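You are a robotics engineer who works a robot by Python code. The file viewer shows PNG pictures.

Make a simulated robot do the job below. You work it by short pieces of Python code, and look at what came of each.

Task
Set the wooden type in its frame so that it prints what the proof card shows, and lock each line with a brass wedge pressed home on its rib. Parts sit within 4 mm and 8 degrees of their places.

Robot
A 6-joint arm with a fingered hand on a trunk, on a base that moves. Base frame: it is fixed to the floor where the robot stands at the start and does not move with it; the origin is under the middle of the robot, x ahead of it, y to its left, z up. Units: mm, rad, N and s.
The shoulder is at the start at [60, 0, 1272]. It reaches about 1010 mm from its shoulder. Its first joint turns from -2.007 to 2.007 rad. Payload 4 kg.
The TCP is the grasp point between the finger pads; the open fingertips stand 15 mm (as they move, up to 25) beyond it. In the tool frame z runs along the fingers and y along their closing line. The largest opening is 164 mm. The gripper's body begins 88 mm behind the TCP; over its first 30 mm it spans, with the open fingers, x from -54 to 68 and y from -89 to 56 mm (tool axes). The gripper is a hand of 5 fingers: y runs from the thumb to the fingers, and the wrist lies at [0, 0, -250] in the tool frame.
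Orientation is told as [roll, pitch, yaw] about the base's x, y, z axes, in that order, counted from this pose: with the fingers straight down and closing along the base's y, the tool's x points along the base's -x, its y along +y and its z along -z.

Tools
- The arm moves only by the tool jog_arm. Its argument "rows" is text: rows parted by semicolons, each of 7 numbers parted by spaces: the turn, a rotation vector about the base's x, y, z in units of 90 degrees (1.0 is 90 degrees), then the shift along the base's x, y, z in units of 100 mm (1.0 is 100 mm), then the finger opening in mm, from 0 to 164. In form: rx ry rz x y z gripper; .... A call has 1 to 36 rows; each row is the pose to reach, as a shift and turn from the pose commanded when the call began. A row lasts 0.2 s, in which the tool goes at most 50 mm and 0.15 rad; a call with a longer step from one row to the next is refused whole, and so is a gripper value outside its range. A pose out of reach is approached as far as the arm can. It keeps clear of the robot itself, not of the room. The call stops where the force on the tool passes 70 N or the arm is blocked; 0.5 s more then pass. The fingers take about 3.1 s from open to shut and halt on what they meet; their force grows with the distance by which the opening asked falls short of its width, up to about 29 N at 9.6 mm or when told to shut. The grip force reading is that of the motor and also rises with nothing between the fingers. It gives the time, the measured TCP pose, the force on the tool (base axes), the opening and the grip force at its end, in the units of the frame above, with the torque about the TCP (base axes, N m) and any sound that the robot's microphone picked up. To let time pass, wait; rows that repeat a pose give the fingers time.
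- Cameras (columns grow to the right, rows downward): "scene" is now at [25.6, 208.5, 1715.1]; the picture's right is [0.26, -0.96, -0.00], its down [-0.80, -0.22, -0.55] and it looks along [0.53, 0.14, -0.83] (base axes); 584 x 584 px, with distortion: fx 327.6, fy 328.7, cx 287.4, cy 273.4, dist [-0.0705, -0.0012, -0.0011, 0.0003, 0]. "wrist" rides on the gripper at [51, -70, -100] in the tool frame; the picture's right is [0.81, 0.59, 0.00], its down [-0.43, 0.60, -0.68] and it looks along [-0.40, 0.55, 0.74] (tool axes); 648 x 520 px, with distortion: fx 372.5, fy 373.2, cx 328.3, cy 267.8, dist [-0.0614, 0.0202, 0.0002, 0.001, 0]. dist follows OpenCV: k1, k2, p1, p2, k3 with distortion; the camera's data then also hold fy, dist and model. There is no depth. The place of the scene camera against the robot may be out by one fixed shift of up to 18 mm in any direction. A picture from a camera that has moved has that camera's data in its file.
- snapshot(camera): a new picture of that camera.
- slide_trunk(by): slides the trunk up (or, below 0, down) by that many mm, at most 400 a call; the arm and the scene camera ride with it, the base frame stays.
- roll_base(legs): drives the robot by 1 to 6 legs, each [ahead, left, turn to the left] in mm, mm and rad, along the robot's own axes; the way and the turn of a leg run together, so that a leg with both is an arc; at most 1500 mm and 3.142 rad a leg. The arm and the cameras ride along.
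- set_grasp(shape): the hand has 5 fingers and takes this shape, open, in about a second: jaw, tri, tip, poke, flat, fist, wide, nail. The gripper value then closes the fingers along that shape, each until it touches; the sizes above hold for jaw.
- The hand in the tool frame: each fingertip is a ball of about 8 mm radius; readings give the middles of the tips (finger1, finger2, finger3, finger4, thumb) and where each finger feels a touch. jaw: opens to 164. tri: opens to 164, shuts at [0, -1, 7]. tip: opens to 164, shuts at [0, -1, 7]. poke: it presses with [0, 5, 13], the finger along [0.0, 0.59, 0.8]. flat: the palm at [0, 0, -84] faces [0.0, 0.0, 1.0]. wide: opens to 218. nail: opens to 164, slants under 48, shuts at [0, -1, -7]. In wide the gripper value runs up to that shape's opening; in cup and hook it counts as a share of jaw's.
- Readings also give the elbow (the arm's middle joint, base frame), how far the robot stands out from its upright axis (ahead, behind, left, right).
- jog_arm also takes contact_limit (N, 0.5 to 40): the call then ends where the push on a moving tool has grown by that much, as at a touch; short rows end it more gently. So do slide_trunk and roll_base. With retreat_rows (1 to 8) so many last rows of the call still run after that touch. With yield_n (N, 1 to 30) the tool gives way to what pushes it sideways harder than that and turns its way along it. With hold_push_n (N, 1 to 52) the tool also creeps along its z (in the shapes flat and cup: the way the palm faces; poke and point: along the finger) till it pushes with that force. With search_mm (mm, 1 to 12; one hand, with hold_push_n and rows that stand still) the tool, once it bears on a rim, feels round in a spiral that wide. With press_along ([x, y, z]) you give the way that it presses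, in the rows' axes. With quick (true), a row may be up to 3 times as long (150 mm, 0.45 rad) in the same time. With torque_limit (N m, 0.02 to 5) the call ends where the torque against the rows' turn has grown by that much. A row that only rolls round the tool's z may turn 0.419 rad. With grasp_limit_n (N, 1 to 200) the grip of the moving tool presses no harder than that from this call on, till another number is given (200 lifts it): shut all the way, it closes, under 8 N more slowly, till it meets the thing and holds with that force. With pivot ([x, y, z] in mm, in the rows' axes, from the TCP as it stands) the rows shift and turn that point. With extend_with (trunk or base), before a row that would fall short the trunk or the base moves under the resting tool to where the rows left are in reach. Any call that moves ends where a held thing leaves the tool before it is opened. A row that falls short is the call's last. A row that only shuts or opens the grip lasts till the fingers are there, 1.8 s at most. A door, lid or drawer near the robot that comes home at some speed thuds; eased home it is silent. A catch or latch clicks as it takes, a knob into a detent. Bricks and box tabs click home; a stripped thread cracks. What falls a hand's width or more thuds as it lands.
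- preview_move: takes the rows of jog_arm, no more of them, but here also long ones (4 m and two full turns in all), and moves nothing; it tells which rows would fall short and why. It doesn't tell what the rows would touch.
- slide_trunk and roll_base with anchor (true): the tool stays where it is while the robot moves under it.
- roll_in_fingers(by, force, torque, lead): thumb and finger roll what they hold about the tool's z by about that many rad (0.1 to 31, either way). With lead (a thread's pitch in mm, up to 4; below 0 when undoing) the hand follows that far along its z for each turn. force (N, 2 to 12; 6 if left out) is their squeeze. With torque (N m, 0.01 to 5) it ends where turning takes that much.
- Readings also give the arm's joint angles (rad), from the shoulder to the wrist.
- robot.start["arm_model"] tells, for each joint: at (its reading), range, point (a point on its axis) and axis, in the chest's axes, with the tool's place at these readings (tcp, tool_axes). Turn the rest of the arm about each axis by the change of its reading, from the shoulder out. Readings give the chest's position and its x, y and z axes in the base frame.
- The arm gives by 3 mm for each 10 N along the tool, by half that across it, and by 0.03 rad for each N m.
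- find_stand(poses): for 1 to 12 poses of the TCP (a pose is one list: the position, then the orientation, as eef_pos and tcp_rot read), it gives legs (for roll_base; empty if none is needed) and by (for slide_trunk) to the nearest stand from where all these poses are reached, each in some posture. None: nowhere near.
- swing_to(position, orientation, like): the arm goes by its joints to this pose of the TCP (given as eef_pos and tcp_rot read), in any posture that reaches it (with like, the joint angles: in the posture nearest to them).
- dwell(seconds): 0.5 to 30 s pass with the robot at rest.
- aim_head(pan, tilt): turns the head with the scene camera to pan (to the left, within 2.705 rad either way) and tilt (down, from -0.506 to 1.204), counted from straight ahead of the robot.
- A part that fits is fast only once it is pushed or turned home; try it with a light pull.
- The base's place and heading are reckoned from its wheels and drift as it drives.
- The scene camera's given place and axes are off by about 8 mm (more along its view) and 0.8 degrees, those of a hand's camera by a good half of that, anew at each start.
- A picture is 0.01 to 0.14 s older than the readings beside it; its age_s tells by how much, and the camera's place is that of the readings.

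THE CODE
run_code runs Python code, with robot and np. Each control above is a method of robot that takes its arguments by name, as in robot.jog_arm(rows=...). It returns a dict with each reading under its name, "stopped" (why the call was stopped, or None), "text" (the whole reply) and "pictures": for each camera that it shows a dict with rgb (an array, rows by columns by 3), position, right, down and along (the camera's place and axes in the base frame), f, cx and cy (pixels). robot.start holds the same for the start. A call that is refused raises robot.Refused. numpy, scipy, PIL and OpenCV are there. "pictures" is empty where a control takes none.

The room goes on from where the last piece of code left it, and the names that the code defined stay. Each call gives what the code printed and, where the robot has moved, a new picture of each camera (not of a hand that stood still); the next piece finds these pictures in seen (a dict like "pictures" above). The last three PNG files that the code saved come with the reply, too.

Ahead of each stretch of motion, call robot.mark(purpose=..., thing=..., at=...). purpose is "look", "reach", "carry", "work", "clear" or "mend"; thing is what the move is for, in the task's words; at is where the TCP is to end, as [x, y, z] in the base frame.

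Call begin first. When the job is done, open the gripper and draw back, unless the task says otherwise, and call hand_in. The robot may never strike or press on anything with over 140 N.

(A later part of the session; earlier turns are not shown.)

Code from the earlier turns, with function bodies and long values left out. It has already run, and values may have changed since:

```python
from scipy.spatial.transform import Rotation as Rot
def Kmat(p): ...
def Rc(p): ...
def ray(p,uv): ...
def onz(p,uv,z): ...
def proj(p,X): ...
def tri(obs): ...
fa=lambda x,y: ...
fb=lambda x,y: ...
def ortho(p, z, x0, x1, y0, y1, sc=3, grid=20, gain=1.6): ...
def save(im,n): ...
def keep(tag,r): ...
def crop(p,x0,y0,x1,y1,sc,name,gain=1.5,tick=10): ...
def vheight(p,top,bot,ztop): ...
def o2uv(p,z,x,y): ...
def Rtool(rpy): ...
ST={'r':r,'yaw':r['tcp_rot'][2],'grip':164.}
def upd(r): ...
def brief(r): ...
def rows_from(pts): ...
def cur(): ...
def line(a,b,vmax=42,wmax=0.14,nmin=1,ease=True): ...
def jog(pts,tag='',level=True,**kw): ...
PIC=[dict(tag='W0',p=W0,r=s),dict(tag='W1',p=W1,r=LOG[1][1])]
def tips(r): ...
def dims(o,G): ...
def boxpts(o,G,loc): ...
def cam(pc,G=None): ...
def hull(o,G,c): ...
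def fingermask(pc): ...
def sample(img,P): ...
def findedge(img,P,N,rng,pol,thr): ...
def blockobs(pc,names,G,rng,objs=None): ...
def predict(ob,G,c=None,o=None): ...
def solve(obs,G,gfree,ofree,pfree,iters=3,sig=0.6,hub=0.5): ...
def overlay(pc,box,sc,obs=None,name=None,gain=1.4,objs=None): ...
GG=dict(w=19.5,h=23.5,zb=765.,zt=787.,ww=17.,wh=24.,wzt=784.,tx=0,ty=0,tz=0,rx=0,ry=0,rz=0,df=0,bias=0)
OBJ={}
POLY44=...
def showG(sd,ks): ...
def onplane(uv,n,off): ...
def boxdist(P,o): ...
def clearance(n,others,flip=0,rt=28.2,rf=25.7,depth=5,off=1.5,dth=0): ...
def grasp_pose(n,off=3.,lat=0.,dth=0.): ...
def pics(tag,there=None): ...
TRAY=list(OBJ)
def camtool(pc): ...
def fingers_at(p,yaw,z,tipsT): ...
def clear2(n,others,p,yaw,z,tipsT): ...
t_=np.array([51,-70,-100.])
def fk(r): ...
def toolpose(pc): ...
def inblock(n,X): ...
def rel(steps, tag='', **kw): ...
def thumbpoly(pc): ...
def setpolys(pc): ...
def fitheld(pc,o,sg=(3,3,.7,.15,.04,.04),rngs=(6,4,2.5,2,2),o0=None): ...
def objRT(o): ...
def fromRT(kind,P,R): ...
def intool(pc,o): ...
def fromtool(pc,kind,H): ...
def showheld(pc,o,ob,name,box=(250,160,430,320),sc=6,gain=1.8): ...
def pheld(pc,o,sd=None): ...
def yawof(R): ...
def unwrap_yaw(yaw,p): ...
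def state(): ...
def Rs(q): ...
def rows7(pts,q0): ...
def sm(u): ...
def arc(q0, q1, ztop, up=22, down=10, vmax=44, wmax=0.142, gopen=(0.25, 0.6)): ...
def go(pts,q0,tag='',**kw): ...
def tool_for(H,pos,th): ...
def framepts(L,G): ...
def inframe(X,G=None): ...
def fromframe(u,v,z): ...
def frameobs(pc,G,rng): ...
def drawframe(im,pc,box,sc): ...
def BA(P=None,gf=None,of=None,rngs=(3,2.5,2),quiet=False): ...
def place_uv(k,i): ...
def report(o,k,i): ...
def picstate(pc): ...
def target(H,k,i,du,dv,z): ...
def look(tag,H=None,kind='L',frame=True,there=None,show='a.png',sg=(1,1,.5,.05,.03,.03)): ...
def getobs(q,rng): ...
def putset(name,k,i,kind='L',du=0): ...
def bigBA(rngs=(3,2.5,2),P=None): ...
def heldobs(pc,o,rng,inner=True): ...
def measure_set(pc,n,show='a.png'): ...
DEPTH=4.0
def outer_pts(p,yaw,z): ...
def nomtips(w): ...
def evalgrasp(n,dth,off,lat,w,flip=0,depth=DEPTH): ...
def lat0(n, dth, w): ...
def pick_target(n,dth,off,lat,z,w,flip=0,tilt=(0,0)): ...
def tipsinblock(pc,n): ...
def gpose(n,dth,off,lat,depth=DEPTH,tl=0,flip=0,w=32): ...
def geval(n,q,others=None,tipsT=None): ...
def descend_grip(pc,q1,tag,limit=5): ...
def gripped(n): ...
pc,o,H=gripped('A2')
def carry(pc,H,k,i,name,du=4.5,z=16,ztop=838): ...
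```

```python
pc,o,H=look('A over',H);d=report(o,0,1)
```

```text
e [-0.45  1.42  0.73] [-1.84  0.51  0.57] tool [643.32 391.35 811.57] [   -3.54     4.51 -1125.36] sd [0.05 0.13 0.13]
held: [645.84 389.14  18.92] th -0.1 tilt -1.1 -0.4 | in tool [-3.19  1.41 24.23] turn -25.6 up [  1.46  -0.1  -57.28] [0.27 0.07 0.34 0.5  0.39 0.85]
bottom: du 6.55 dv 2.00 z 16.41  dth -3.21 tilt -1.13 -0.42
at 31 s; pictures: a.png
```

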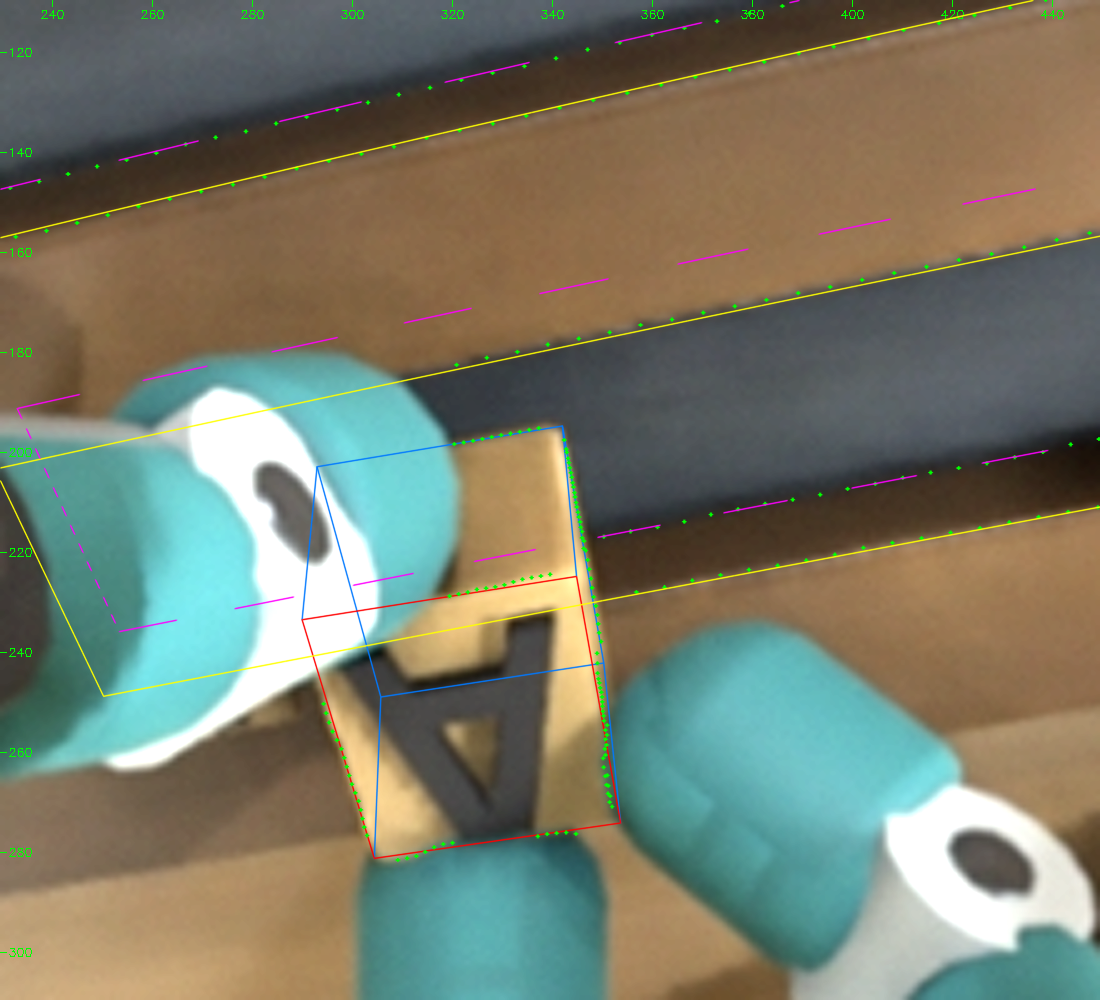

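```python
def target2(pc,H,k,i,du,dv,z,tiltmin=1.6):
    q0=picstate(pc);o=fromtool(pc,'L',H);u,v=place_uv(k,i);pos=fromframe(u+du,v+dv,z)
    tl=np.array([o['rx'],o['ry'],0]);m=np.degrees(np.linalg.norm(tl))
    corr=Rot.from_rotvec(-tl*(0 if m<tiltmin else (m-.6)/m)).as_matrix()
    Rt=Rot.from_euler('z',(GG['fth']-o['th']+np.pi/2)%np.pi-np.pi/2).as_matrix()@corr@toolpose(pc)[1];P=pos-Rt@H[0];e=yawof(Rt)
    return q0,np.r_[P,e[0],e[1],unwrap_yaw(e[2],P),ST['grip']]
def near(pc,H,k,i,du=1.8,z=12.5,tag='near'):
    q0,q1=target2(pc,H,k,i,du,0,z);m=q0+(q1-q0)*.7;m[2]=q0[2]+(q1[2]-q0[2])*.4
    return go([m,q1,q1],q0,tag,contact_limit=3)
r=near(pc,H,0,1)
```

```text
t 31.7 pos [641.5, 386.5, 808.2] rot [0.003, 0.002, -1.071] F [-0.3, 0.4, 0.6] w 21.8 gf 5.2 stop None
    touch: [-, [4.1, 11.9, 6.5], [-10.0, 11.0, 5.5], -, [-2.4, -11.7, 6.0]]
    joints allow a turn about the tool's z of: [3.142, -2.793]
   aim [641.46 386.36 807.66] [   -3.54     4.51 -1069.38] tips [[92.6, -30.0, 3.3], [9.7, 14.4, 5.1], [-12.2, 16.5, 5.5], [-0.2, -18.4, 6.3]]
at 32 s; pictures: scene, wrist
```

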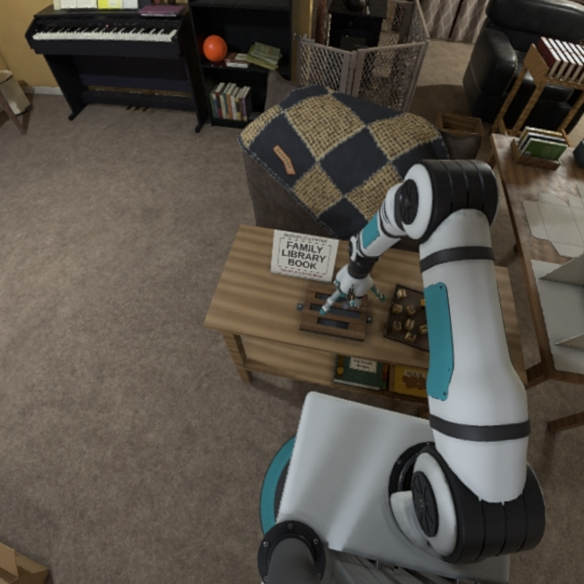

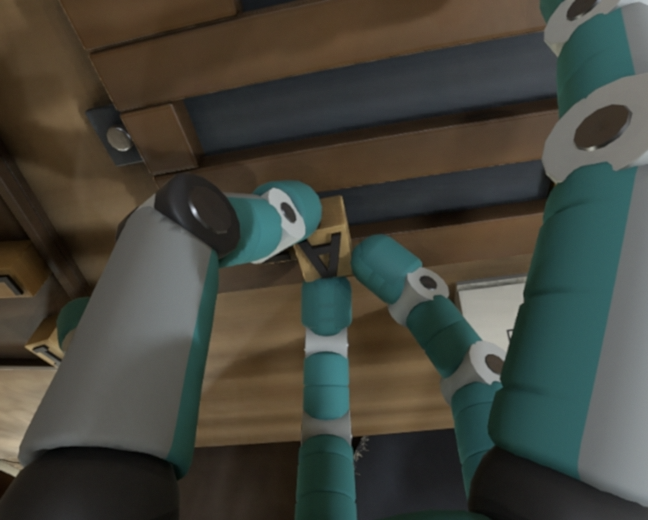

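```python
pc,o,H=look('A near',H);d=report(o,0,1)
```

```text
e [-1.03  0.07 -1.56] [-2.33  1.28 -0.32] tool [641.28 385.76 808.13] [    3.34     0.62 -1068.36] sd [0.05 0.12 0.14]
held: [644.24 383.7   15.42] th 3.2 tilt -1.1 -1.3 | in tool [-3.25  1.52 24.32] turn -25.6 up [  1.69  -0.44 -57.27] [0.27 0.07 0.33 0.52 0.39 0.7 ]
bottom: du 1.21 dv 0.10 z 12.90  dth 0.09 tilt -1.15 -1.35
at 32 s; pictures: a.png
```

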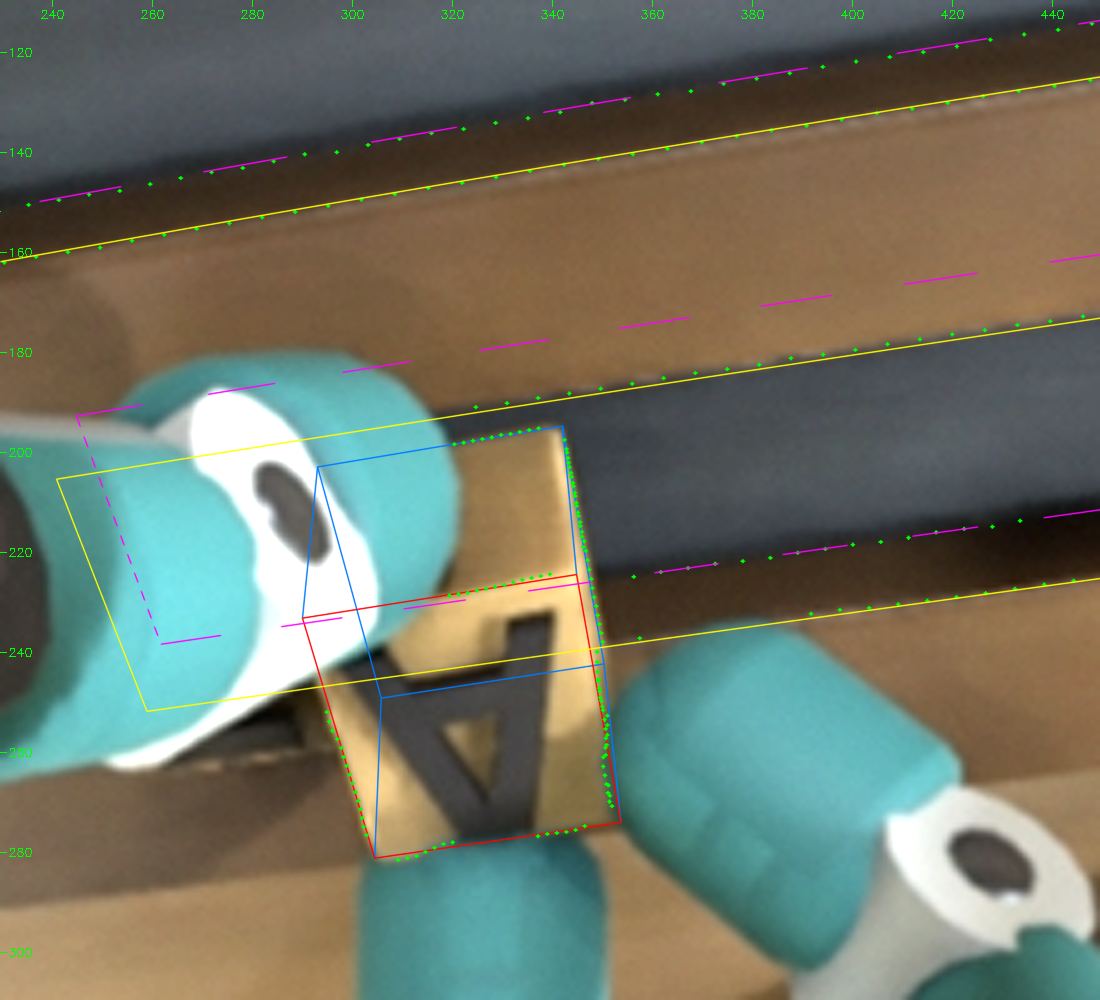

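```python
def tipz(pc,o):
    P,R=toolpose(pc);p,r_=objRT(o);return (((P+np.array(pc['r']['fingertips'])@R.T-p)@r_)[[1,2,4],2])
def insert(pc,H,k,i,du=.2,tag='in',zend=None,limit=3):
    o=fromtool(pc,'L',H);d=inframe(objRT(o)[0])-[*place_uv(k,i),0]
    if zend is None: zend=max(1.,18.6-tipz(pc,o).min())
    c_,s_=np.cos(GG['fth']),np.sin(GG['fth']);xy=lambda u,v:(v*c_-u*s_,v*s_+u*c_);g=ST['grip']
    u1=max(d[0],du+.8)-d[0]
    steps=[(*xy(u1,-d[1]),-min(1.5,max(d[2]-11,0)),0,g),(*xy(u1,-d[1]),7.5-d[2],0,g),(*xy(du-d[0],-d[1]),zend-d[2],0,g)]
    print('zend',zend);r=robot.jog_arm(rows='; '.join('0 0 0 %.5f %.5f %.5f %.1f'%(q[0]/100,q[1]/100,q[2]/100,q[4]) for q in steps),contact_limit=limit)
    ST['r']=r;keep(tag,r);brief(r);print('   sank %.1f of %.1f'%(toolpose(pc)[0][2]-r['eef_pos'][2],d[2]-zend),'tips',[r['fingertips'][j] for j in(1,2,4)]);return r
r=insert(pc,H,0,1)
```

```text
zend 1.0
t 32.8 pos [639.9, 386.0, 795.7] rot [0.003, 0.002, -1.071] F [1.8, 0.0, 0.2] w 21.9 gf 5.4 stop None
    touch: [-, [5.0, 10.9, 6.2], [-10.4, 12.3, 7.0], -, [-2.9, -11.4, 5.6]]
    joints allow a turn about the tool's z of: [3.142, -2.793]
   sank 12.4 of 11.9 tips [[10.7, 13.8, 5.3], [-11.8, 17.4, 6.5], [0.0, -17.5, 6.1]]
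at 33 s; pictures: scene, wrist
```

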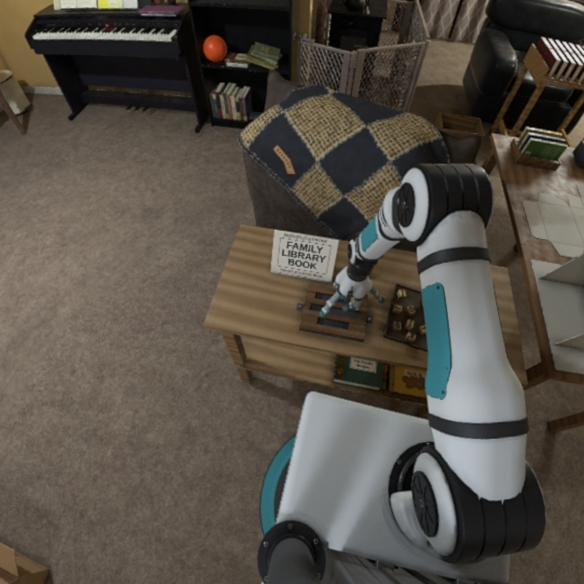

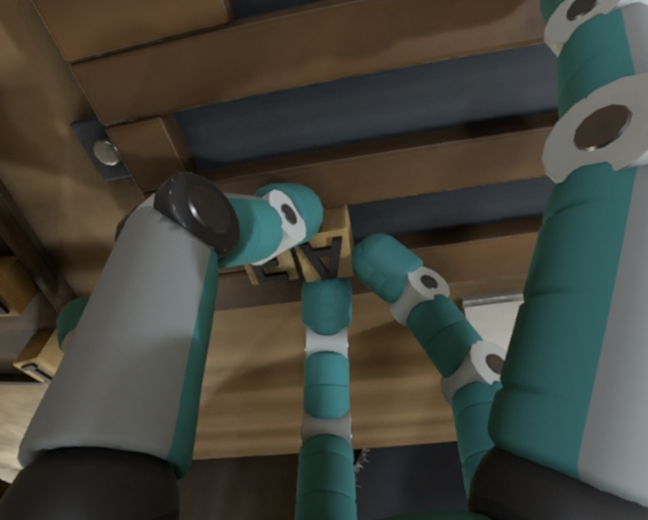

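```python
pc,o,H=look('A in',H);d=report(o,0,1)
```

```text
e [-0.31  1.    0.1 ] [-0.6   0.56 -0.32] tool [641.01 385.83 796.47] [    1.47     1.44 -1069.09] sd [0.05 0.11 0.12]
held: [644.14 384.52   3.62] th -1.3 tilt -0.2 0.4 | in tool [-2.69  2.08 24.46] turn -30.1 up [  0.09   0.56 -57.3 ] [0.45 0.11 0.41 0.52 0.46 0.84]
bottom: du 2.03 dv 0.05 z 1.10  dth -4.40 tilt -0.24 0.41
at 33 s; pictures: a.png
```

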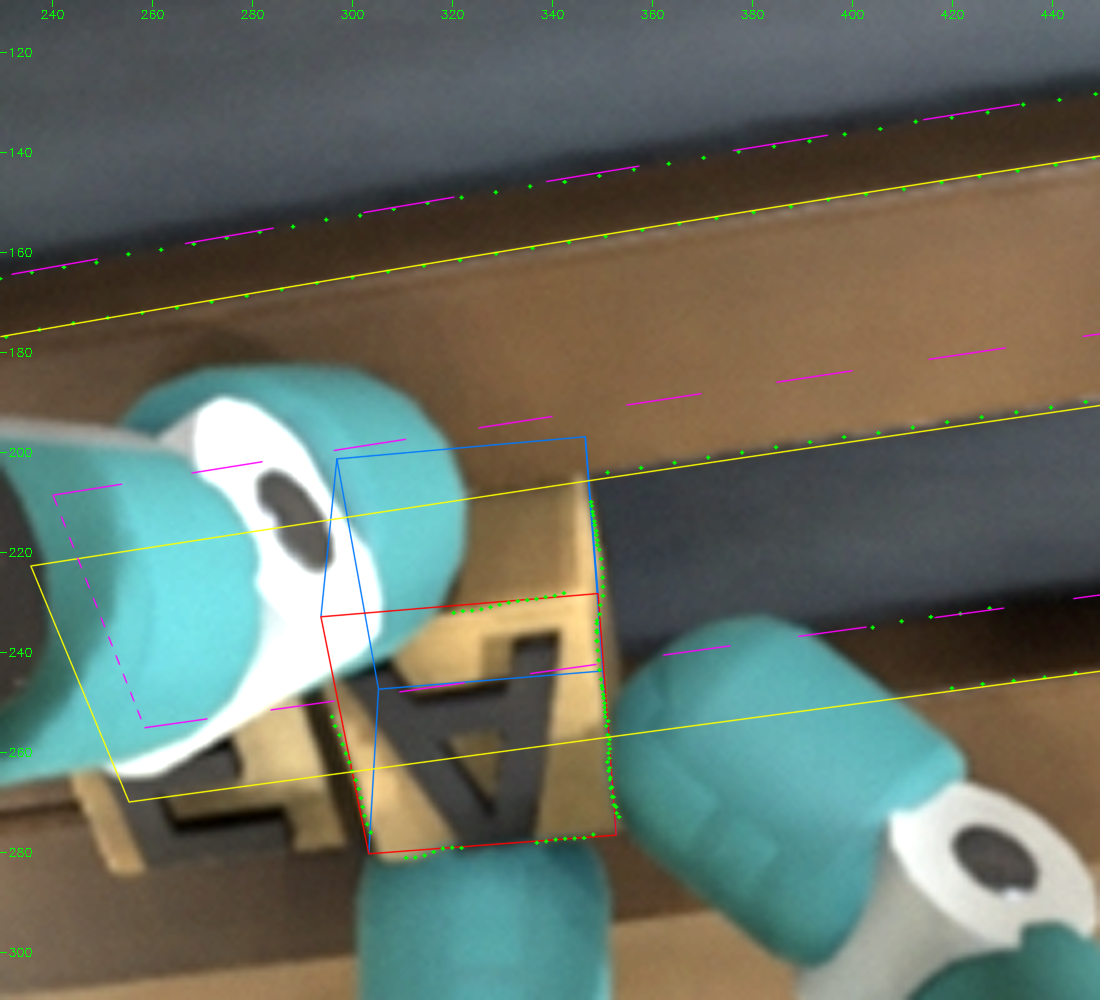

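```python
def release(name,w=32,slide=0.,up=26):
    g=ST['grip'];c_,s_=np.cos(GG['fth']),np.sin(GG['fth']);dx,dy=-slide*s_,slide*c_
    if abs(slide)>.3:
        r=robot.jog_arm(rows='0 0 0 %.5f %.5f 0 %.1f'%(dx/100,dy/100,g),contact_limit=3);ST['r']=r;keep('slide',r);brief(r)
    p=ST['r']['eef_pos'];robot.mark(purpose='clear',thing=name,at=[round(p[0]),round(p[1]),round(p[2]+up)])
    r=robot.jog_arm(rows='0 0 0 0 0 0 %.1f; 0 0 0 0 0 0.04 %.1f; 0 0 0 0 0 0.12 %.1f; 0 0 0 0 0 %.3f %.1f'%(w,w,w,up/100,w),grasp_limit_n=200)
    ST['grip']=w;ST['r']=r;keep('up',r);brief(r);print('   tips',r['fingertips']);return r
r=release('type A',32,slide=-1.8)
```

```text
t 33.4 pos [640.9, 383.5, 797.2] rot [0.003, 0.002, -1.071] F [1.5, 1.4, 0.1] w 20.9 gf 3.9 stop None
    touch: [-, [4.3, 12.7, 6.7], [-9.9, 11.5, 7.1], -, [-3.5, -11.3, 6.5]]
    joints allow a turn about the tool's z of: [3.142, -2.793]
t 35.5 pos [640.3, 383.1, 820.3] rot [0.003, 0.002, -1.071] F [0.6, 0.6, -0.2] w 31.6 gf 0.0 stop None
    joints allow a turn about the tool's z of: [3.142, -2.793]
   tips [[113.1, -36.9, -11.2], [14.1, 18.9, 7.4], [-12.9, 19.4, 5.2], [-111.7, -35.9, -10.2], [-0.3, -23.8, 7.2]]
at 36 s; pictures: scene, wrist
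```

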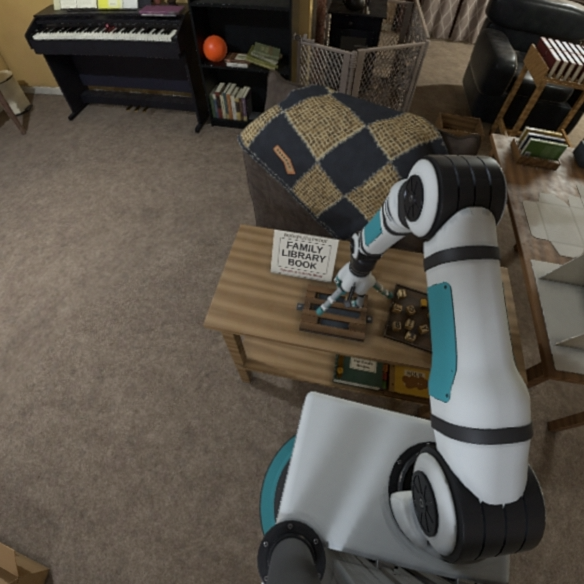

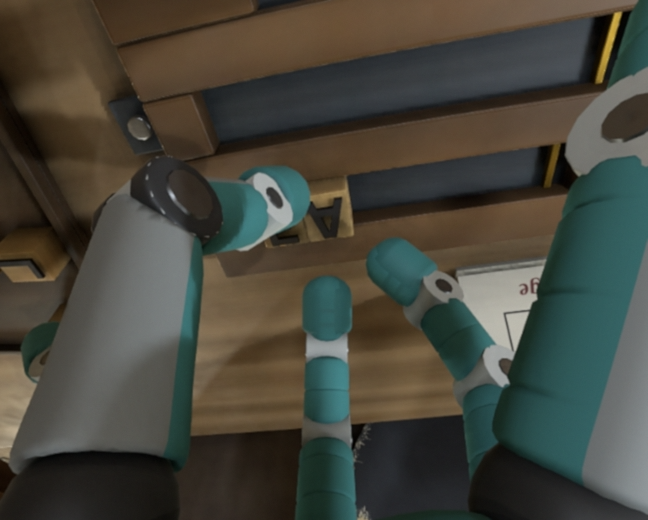

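```python
putset('sA',0,1,du=.5)
pc,obs=look('A up');measure_set(pc,'sA')
OUT=([108,-35,-6.5],[106,-34.5,-5])
for dth in(12,16,20):
    for tl in(-3,0,3):
        print(dth,tl,geval('M',gpose('M',dth,0,2.5,tl=tl)))
for dth in(-14,-18,-22): print('flip',dth,geval('M',gpose('M',dth,0,2.5,flip=1)))
```

```text
e [-1.21  0.72 -0.86] [-1.65  0.91 -0.83] tool [639.93 382.97 821.03] [    0.92     0.76 -1069.73] sd [0.05 0.12 0.14]
bottom: du 0.09 dv -0.73 z 0.01  dth -0.52 tilt -0.41 -0.09
12 -3 (array([2.83, 1.62, 3.14]), {'Y2': -0.6}, {}, 782.8, 793.6)
12 0 (array([2.86, 1.62, 3.14]), {'Y2': 0.3}, {}, 787.8, 787.8)
12 3 (array([2.83, 1.62, 3.14]), {'Y2': 1.0}, {}, 783.4, 782.0)
16 -3 (array([3.47, 2.24, 2.74]), {'Y2': -0.4}, {'L2': 0.1}, 783.0, 793.6)
16 0 (array([3.5 , 2.24, 2.74]), {'Y2': 0.6}, {}, 787.8, 787.8)
16 3 (array([3.47, 2.24, 2.74]), {'Y2': 1.3}, {}, 783.4, 782.0)
20 -3 (array([4.2 , 2.74, 2.23]), {'Y2': -0.2}, {'L2': -2.5}, 783.2, 793.6)
20 0 (array([4.23, 2.74, 2.23]), {'Y2': 1.0}, {'L2': -1.0}, 787.8, 787.8)
20 3 (array([4.2 , 2.74, 2.23]), {'Y2': 1.7}, {}, 783.4, 782.0)
flip -14 (array([1.94, 3.16, 2.95]), {'I2': -4.8}, {'A1': -3.3}, 787.8, 787.8)
flip -18 (array([2.5 , 3.85, 2.5 ]), {'I2': -5.4}, {'A1': 0.6}, 787.8, 787.8)
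flip -22 (array([2.96, 4.62, 1.94]), {'I2': -6.0}, {}, 787.8, 787.8)
at 36 s; pictures: a.png
```

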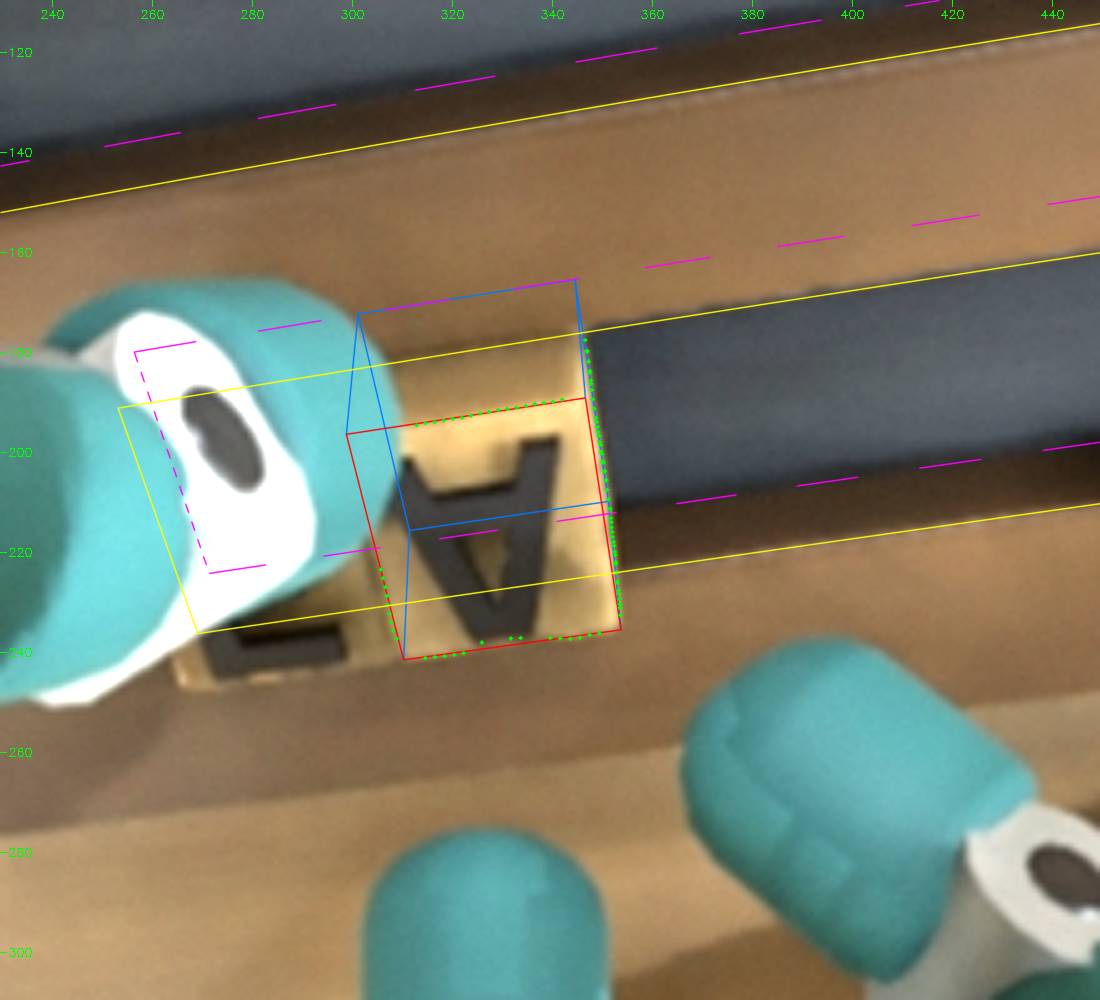

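```python
def hover(n,name,dth,off,lat,tl=0,flip=0,w=None,ztop=835,depth=DEPTH):
    q0=picstate(PIC[-1]);q1=gpose(n,dth,off,lat,depth,tl,flip,w or ST['grip']);print('plan',geval(n,q1))
    robot.mark(purpose='reach',thing=name,at=[round(x) for x in q1[:3]])
    q1[2]+=20;m_=q1.copy();m_[2]+=9
    r=go(arc(q0,m_,max(ztop,m_[2]+6),gopen=(0,.001))+[q1],q0,n+' hover')
    pc,obs=look(n+' hover',frame=False)
    old={m:(OBJ[m]['x'],OBJ[m]['y'],OBJ[m]['th']) for m in TRAY}
    cnt=sum(len(b['L']) for b in obs if b['obj']==n);res={b['obj']:round(float(np.median(np.abs(b['res']))),2) for b in obs}
    print('edge points on it',cnt,'residuals',res)
    o=dict(OBJ[n]);o,ob,sd=fitheld(pc,o,sg=(1.5,1.5,.05,.04,.002,.002),rngs=(4,2.5,2))
    print('own fit shift %.2f %.2f %.1f'%(o['x']-OBJ[n]['x'],o['y']-OBJ[n]['y'],np.degrees(o['th']-OBJ[n]['th'])))
    ok=np.hypot(o['x']-OBJ[n]['x'],o['y']-OBJ[n]['y'])<1.5
    if ok: OBJ[n].update(x=(o['x']+OBJ[n]['x'])/2,y=(o['y']+OBJ[n]['y'])/2,th=(o['th']+OBJ[n]['th'])/2)
    overlay(pc,(110,0,648,380),2,obs,name='b.png');return pc,ok
def descend_grip(pc,n,dth,off,lat,tl=0,flip=0,depth=DEPTH,wg=19.5):
    q0=picstate(pc);q1=gpose(n,dth,off,lat,depth,tl,flip,q0[6]);T=np.array(pc['r']['fingertips'])
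    print('with real tips',geval(n,q1,tipsT=T))
    # keep the lean that the hand has, if it is within 0.7 deg
    if np.linalg.norm((q1-q0)[3:5])<.012: q1[:3]+=(Rtool(q1[3:6])-Rtool([q0[3],q0[4],q1[5]]))@[0,0,6.];q1[3:5]=q0[3:5]
    a1=q1.copy();a1[2]=min(q0[2],max(q0[2]-3,q1[2]+15));a2=q1.copy();a2[2]=q1[2]+7
    r=go([a1,a2,q1],q0,n+' down',contact_limit=4)
    if r['stopped']: return r
    r=robot.jog_arm(rows='0 0 0 0 0 0 %.1f'%wg);ST['grip']=wg;ST['r']=r;keep(n+' grip',r);brief(r);print('   tips',r['fingertips']);return r
g=dict(dth=16,off=0,lat=2.3,tl=0)
pc,ok=hover('M','type M',**g)
if ok: r=descend_grip(pc,'M',**g)
```

```text
plan (array([3.3 , 2.24, 2.74]), {'Y2': 0.7}, {'L2': 1.9}, 787.8, 787.8)
t 39.2 pos [572.6, 178.8, 813.0] rot [0.001, 0.0, -3.062] F [-1.0, -0.4, 0.5] w 31.6 gf 0.1 stop None
    joints allow a turn about the tool's z of: [1.571, -4.363]
   aim [570.74 178.7  810.82] [    0.       0.   -3068.34] tips [[113.1, -36.9, -11.2], [14.1, 18.9, 7.4], [-12.9, 19.4, 5.2], [-0.3, -23.8, 7.2]]
Traceback (most recent call last):
  File "code48", line 26, in <module>
    pc,ok=hover('M','type M',**g)
          ~~~~~^^^^^^^^^^^^^^^^^^
  File "code48", line 7, in hover
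    pc,obs=look(n+' hover',frame=False)
           ~~~~^^^^^^^^^^^^^^^^^^^^^^^^
  File "code33", line 9, in look
    obs,sd=BA([pc],[],[],rngs=(5,3,2),quiet=True);print('e',pc['e'][:3],pc['e'][3:]*1000,'tool',toolpose(pc)[0],yawof(toolpose(pc)[1])*1000,'sd',np.array([sd[('p',id(pc),j)] for j in range(3)]))
           ~~^^^^^^^^^^^^^^^^^^^^^^^^^^^^^^^^^^^^
  File "code27", line 10, in BA
    m,n,sd=solve(obs,GG,GF+FF if gf is None else gf,list(OBJ) if of is None else of,P,hub=rng/4)
           ~~~~~^^^^^^^^^^^^^^^^^^^^^^^^^^^^^^^^^^^^^^^^^^^^^^^^^^^^^^^^^^^^^^^^^^^^^^^^^^^^^^^^
ValueError: need at least one array to concatenate
at 39 s; pictures: scene, wrist
```

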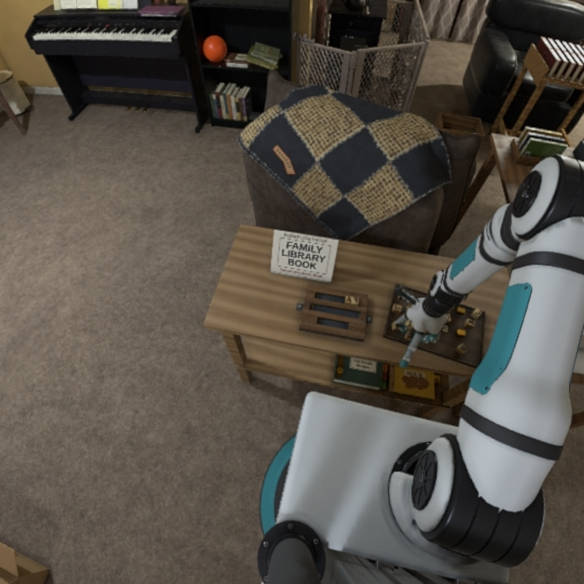

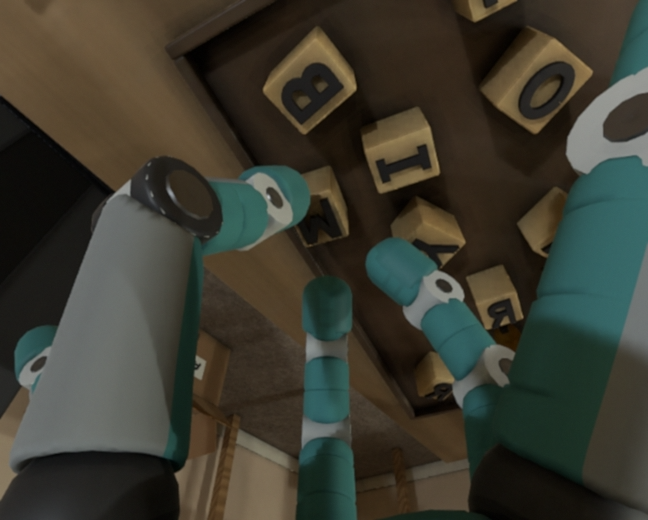

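```python
PIC.pop()
def pics(tag,there=None):
    p=seen['wrist'];r=ST['r']
    stale=np.linalg.norm(np.array(r['eef_pos'])+Rtool(r['tcp_rot'])@t_-p['position'])>4 or ST.get('piece')!=id(seen) or ST.get('tseen')!=r['t']
    if stale: p=robot.snapshot(camera='wrist')['pictures']['wrist']
    pc=dict(tag=tag,p=p,r=r,there=list(there if there is not None else TRAY),polys=POLY44);PIC.append(pc);return pc
def hoverlook(n):
    pc,obs=look(n+' hover',frame=False)
    cnt=sum(len(b['L']) for b in obs if b['obj']==n);res={b['obj']:round(float(np.median(np.abs(b['res']))),2) for b in obs}
    print('edge points on it',cnt,'residuals',res)
    o=dict(OBJ[n]);o,ob,sd=fitheld(pc,o,sg=(1.5,1.5,.05,.04,.002,.002),rngs=(4,2.5,2))
    print('own fit shift %.2f %.2f %.1f'%(o['x']-OBJ[n]['x'],o['y']-OBJ[n]['y'],np.degrees(o['th']-OBJ[n]['th'])))
    ok=np.hypot(o['x']-OBJ[n]['x'],o['y']-OBJ[n]['y'])<1.5
    if ok: OBJ[n].update(x=(o['x']+OBJ[n]['x'])/2,y=(o['y']+OBJ[n]['y'])/2,th=(o['th']+OBJ[n]['th'])/2)
    overlay(pc,(110,0,648,380),2,obs,name='b.png');return pc,ok
def hover(n,name,dth,off,lat,tl=0,flip=0,w=None,ztop=835,depth=DEPTH):
    q0=picstate(PIC[-1]);q1=gpose(n,dth,off,lat,depth,tl,flip,w or ST['grip']);print('plan',geval(n,q1))
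    robot.mark(purpose='reach',thing=name,at=[round(x) for x in q1[:3]])
    q1[2]+=20;m_=q1.copy();m_[2]+=9
    r=go(arc(q0,m_,max(ztop,m_[2]+6),gopen=(0,.001))+[q1],q0,n+' hover')
    return hoverlook(n)
pc,ok=hoverlook('M')
if ok:
    r=descend_grip(pc,'M',**g)
    if not r['stopped']: pc,o,H=gripped('M')
```

```text
e [ 0.14 -1.96 -0.12] [-0.05 -0.48 -2.44] tool [573.07 178.4  813.13] [    0.17    -0.36 -3064.7 ] sd [0.05 0.05 0.11]
edge points on it 40 residuals {'L2': 1.4, 'O1': 1.2, 'A1': 0.15, 'R1': 0.06, 'I2': 0.33, 'Y2': 0.34, 'B2': 0.44, 'M': 0.38, 'R2': 0.25}
own fit shift 0.21 0.02 -0.3
with real tips (array([3.5 , 2.36, 2.95]), {'Y2': -0.2}, {}, 787.8, 787.8)
t 40.6 pos [570.3, 179.4, 789.9] rot [0.0, 0.007, -3.072] F [0.4, 1.2, -0.2] w 31.6 gf 0.0 stop None
    joints allow a turn about the tool's z of: [1.571, -4.363]
   aim [570.85 178.71 790.82] [    0.17    -0.36 -3071.38] tips [[113.1, -36.9, -11.2], [14.1, 18.9, 7.4], [-12.9, 19.4, 5.2], [-0.3, -23.8, 7.2]]
t 41.7 pos [570.1, 179.5, 790.0] rot [0.0, 0.007, -3.072] F [0.0, 0.6, 0.1] w 23.5 gf 11.3 stop None
    mean force: [0.29, 0.13, 0.15]
    touch: [-, [5.4, 10.3, 5.3], [-9.9, 12.3, 5.9], -, [-2.4, -11.1, 4.4]]
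    joints allow a turn about the tool's z of: [1.571, -4.363]
   tips [[105.3, -34.6, -4.1], [10.0, 12.8, 4.9], [-11.9, 17.4, 5.3], [-106.1, -33.9, -5.5], [-0.7, -15.9, 4.3]]
e [ 0.77 -0.14 -0.49] [-1.15 -0.16 -1.27] tool [570.15 178.85 790.12] [   -0.33     7.65 -3072.65] sd [0.03 0.05 0.11]
held: [567.35 176.92   0.08] th -107.6 tilt -0.2 -2.9 | in tool [-3.09  1.74 21.62] turn -21.5 up [ -2.44  -0.37 -57.25] [0.13 0.27 0.31 0.56 0.98 0.56]
tips (v,u,z) [  5.32  16.93  16.08  17.64  -1.75  16.58 -17.45  -3.52  17.32] moved -1.2498816973389921 -2.259936623197717 -5.612742677006734
at 42 s; pictures: scene, wrist, b.png, a.png
```

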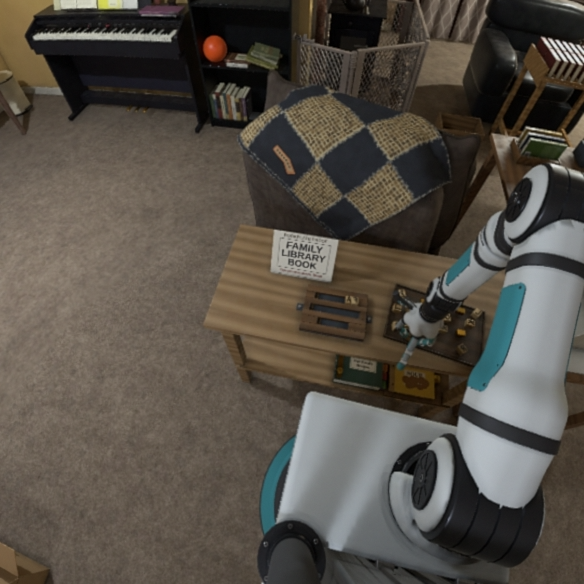

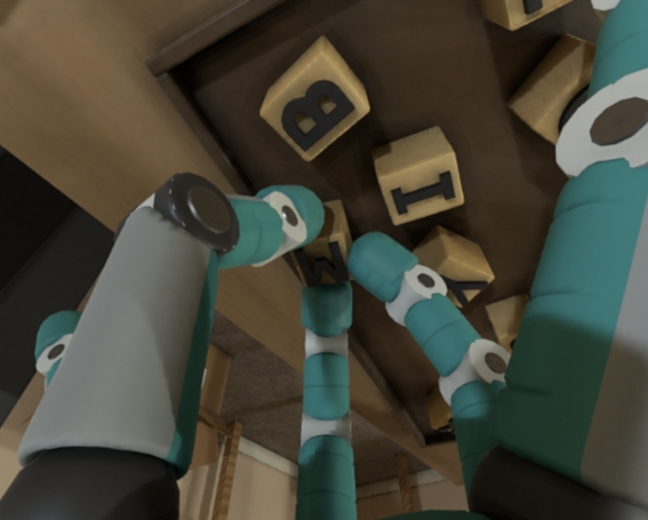

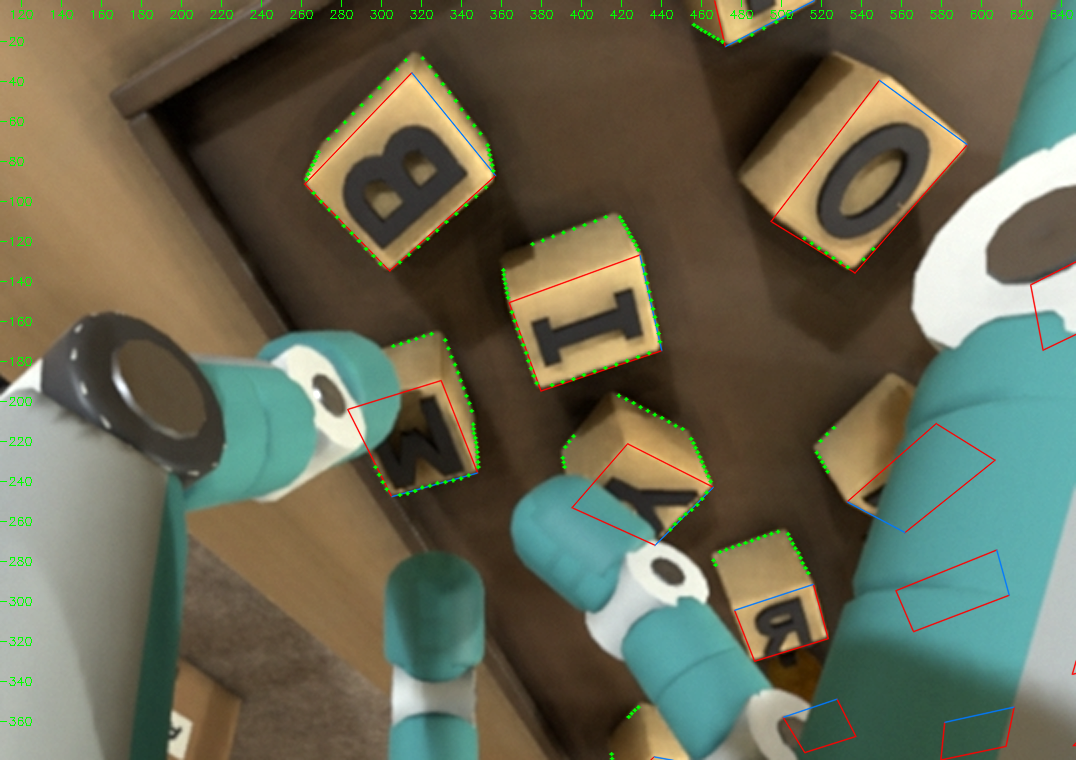

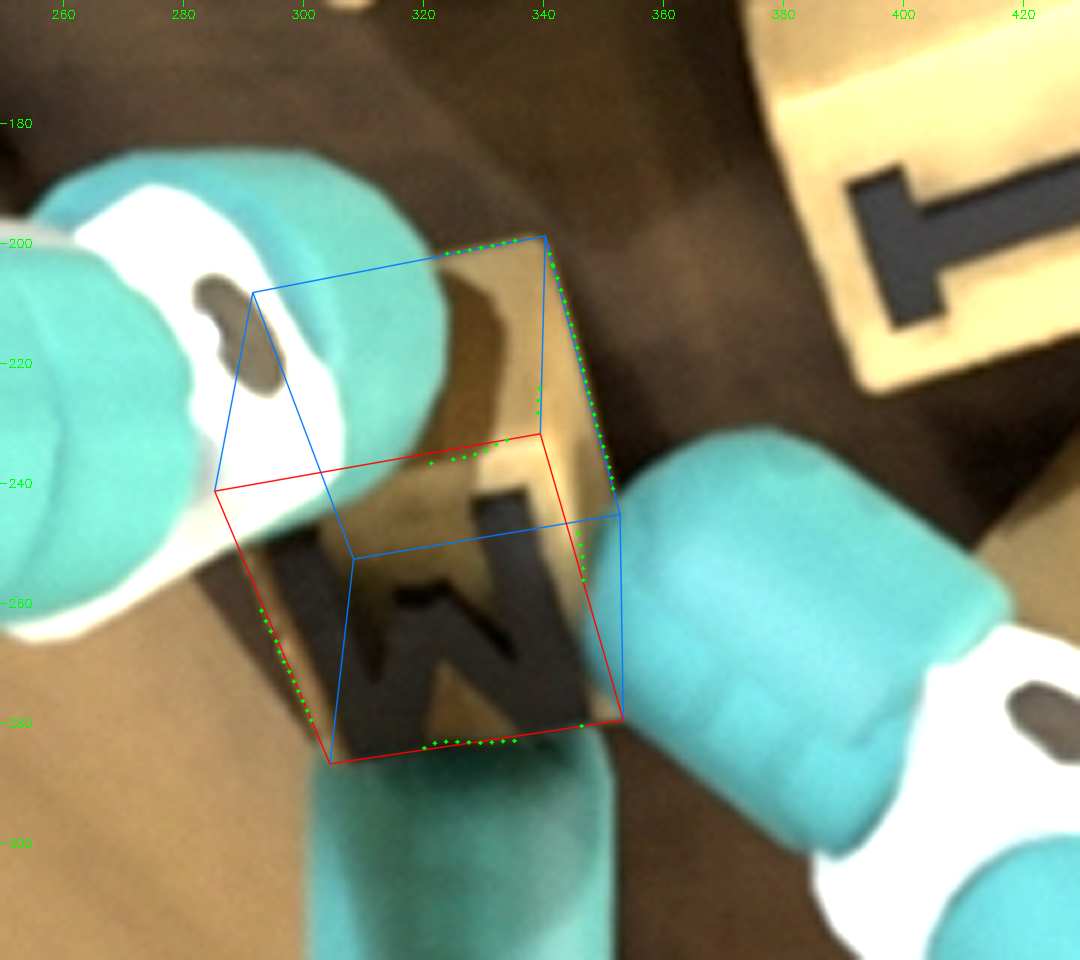

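```python
def dth_of(o): return np.degrees((o['th']-GG['fth']+np.pi/2)%np.pi-np.pi/2)
def setit(pc,H,k,i,name,kind='L',du0=4.5,ztop=838):
    r=carry(pc,H,k,i,name,du=du0,ztop=ztop)
    if r['stopped']: return None
    pc,o,H=look(name+' over',H,kind,show='a.png',sg=(1.3,1.3,.5,.07,.03,.03));d=report(o,k,i)
    if abs(d[1])>5 or abs(dth_of(o))>12: return pc,o,H,False
    r=near(pc,H,k,i,du=1.6)
    pc,o,H=look(name+' near',H,kind,show='b.png');d=report(o,k,i)
    if r['stopped'] or abs(d[1])>.9 or abs(dth_of(o))>2 or d[0]<-.3: return pc,o,H,False
    r=insert(pc,H,k,i,du=-.3)
    pc,o,H=look(name+' in',H,kind,show='c.png',sg=(.7,.7,.4,.025,.02,.02));d=report(o,k,i)
    return pc,o,H,d[2]<5
pc,o,H,ok=setit(pc,H,0,2,'type M, third in the first line');print(ok)
```

```text
t 46.0 pos [638.2, 411.1, 808.7] rot [-0.007, -0.044, -1.142] F [-0.7, -0.8, -0.3] w 23.3 gf 11.0 stop None
    touch: [-, [4.1, 10.5, 4.4], [-9.9, 10.8, 6.4], -, [-2.0, -11.5, 5.8]]
    joints allow a turn about the tool's z of: [2.967, -2.967]
   aim [639.74 410.34 808.4 ] [   -6.46   -42.68 -1140.96] tips [[89.9, -29.2, 4.9], [9.2, 13.5, 4.9], [-12.3, 15.8, 5.0], [-0.7, -15.9, 4.3]]
e [-0.04 -0.25  0.43] [-0.01  1.49 -0.95] tool [637.42 411.16 808.1 ] [  -10.9    -41.43 -1141.81] sd [0.05 0.14 0.12]
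held: [640.37 407.56  17.66] th -0.4 tilt 0.0 1.1 | in tool [-3.58  1.43 22.2 ] turn -24.9 up [ -2.87   0.34 -57.23] [0.32 0.09 0.38 0.61 0.49 0.81]
bottom: du 4.84 dv -2.48 z 15.15  dth -3.45 tilt 0.05 1.09
t 47.1 pos [641.6, 407.6, 805.1] rot [-0.006, -0.044, -1.08] F [0.3, 0.7, -0.6] w 23.0 gf 11.1 stop None
    touch: [-, [3.9, 11.1, 5.4], [-9.5, 11.2, 4.6], -, [-2.9, -12.1, 6.7]]
    joints allow a turn about the tool's z of: [2.967, -2.967]
   aim [639.86 407.88 805.46] [  -10.9    -41.43 -1081.67] tips [[89.9, -29.2, 4.9], [9.2, 13.5, 4.9], [-11.4, 16.4, 4.7], [0.3, -17.2, 6.0]]
e [-0.91 -0.09 -1.72] [-1.76  1.05 -0.45] tool [640.45 407.93 805.15] [   -8.52   -45.19 -1079.37] sd [0.04 0.15 0.12]
held: [643.33 404.04  14.62] th 0.5 tilt -2.3 0.3 | in tool [-3.78  0.9  22.32] turn -27.6 up [ -0.73   0.9  -57.29] [0.33 0.1  0.36 0.51 0.48 0.97]
bottom: du 1.16 dv 0.29 z 12.10  dth -2.56 tilt -2.30 0.34
False
at 47 s; pictures: scene, wrist, a.png, b.png
```

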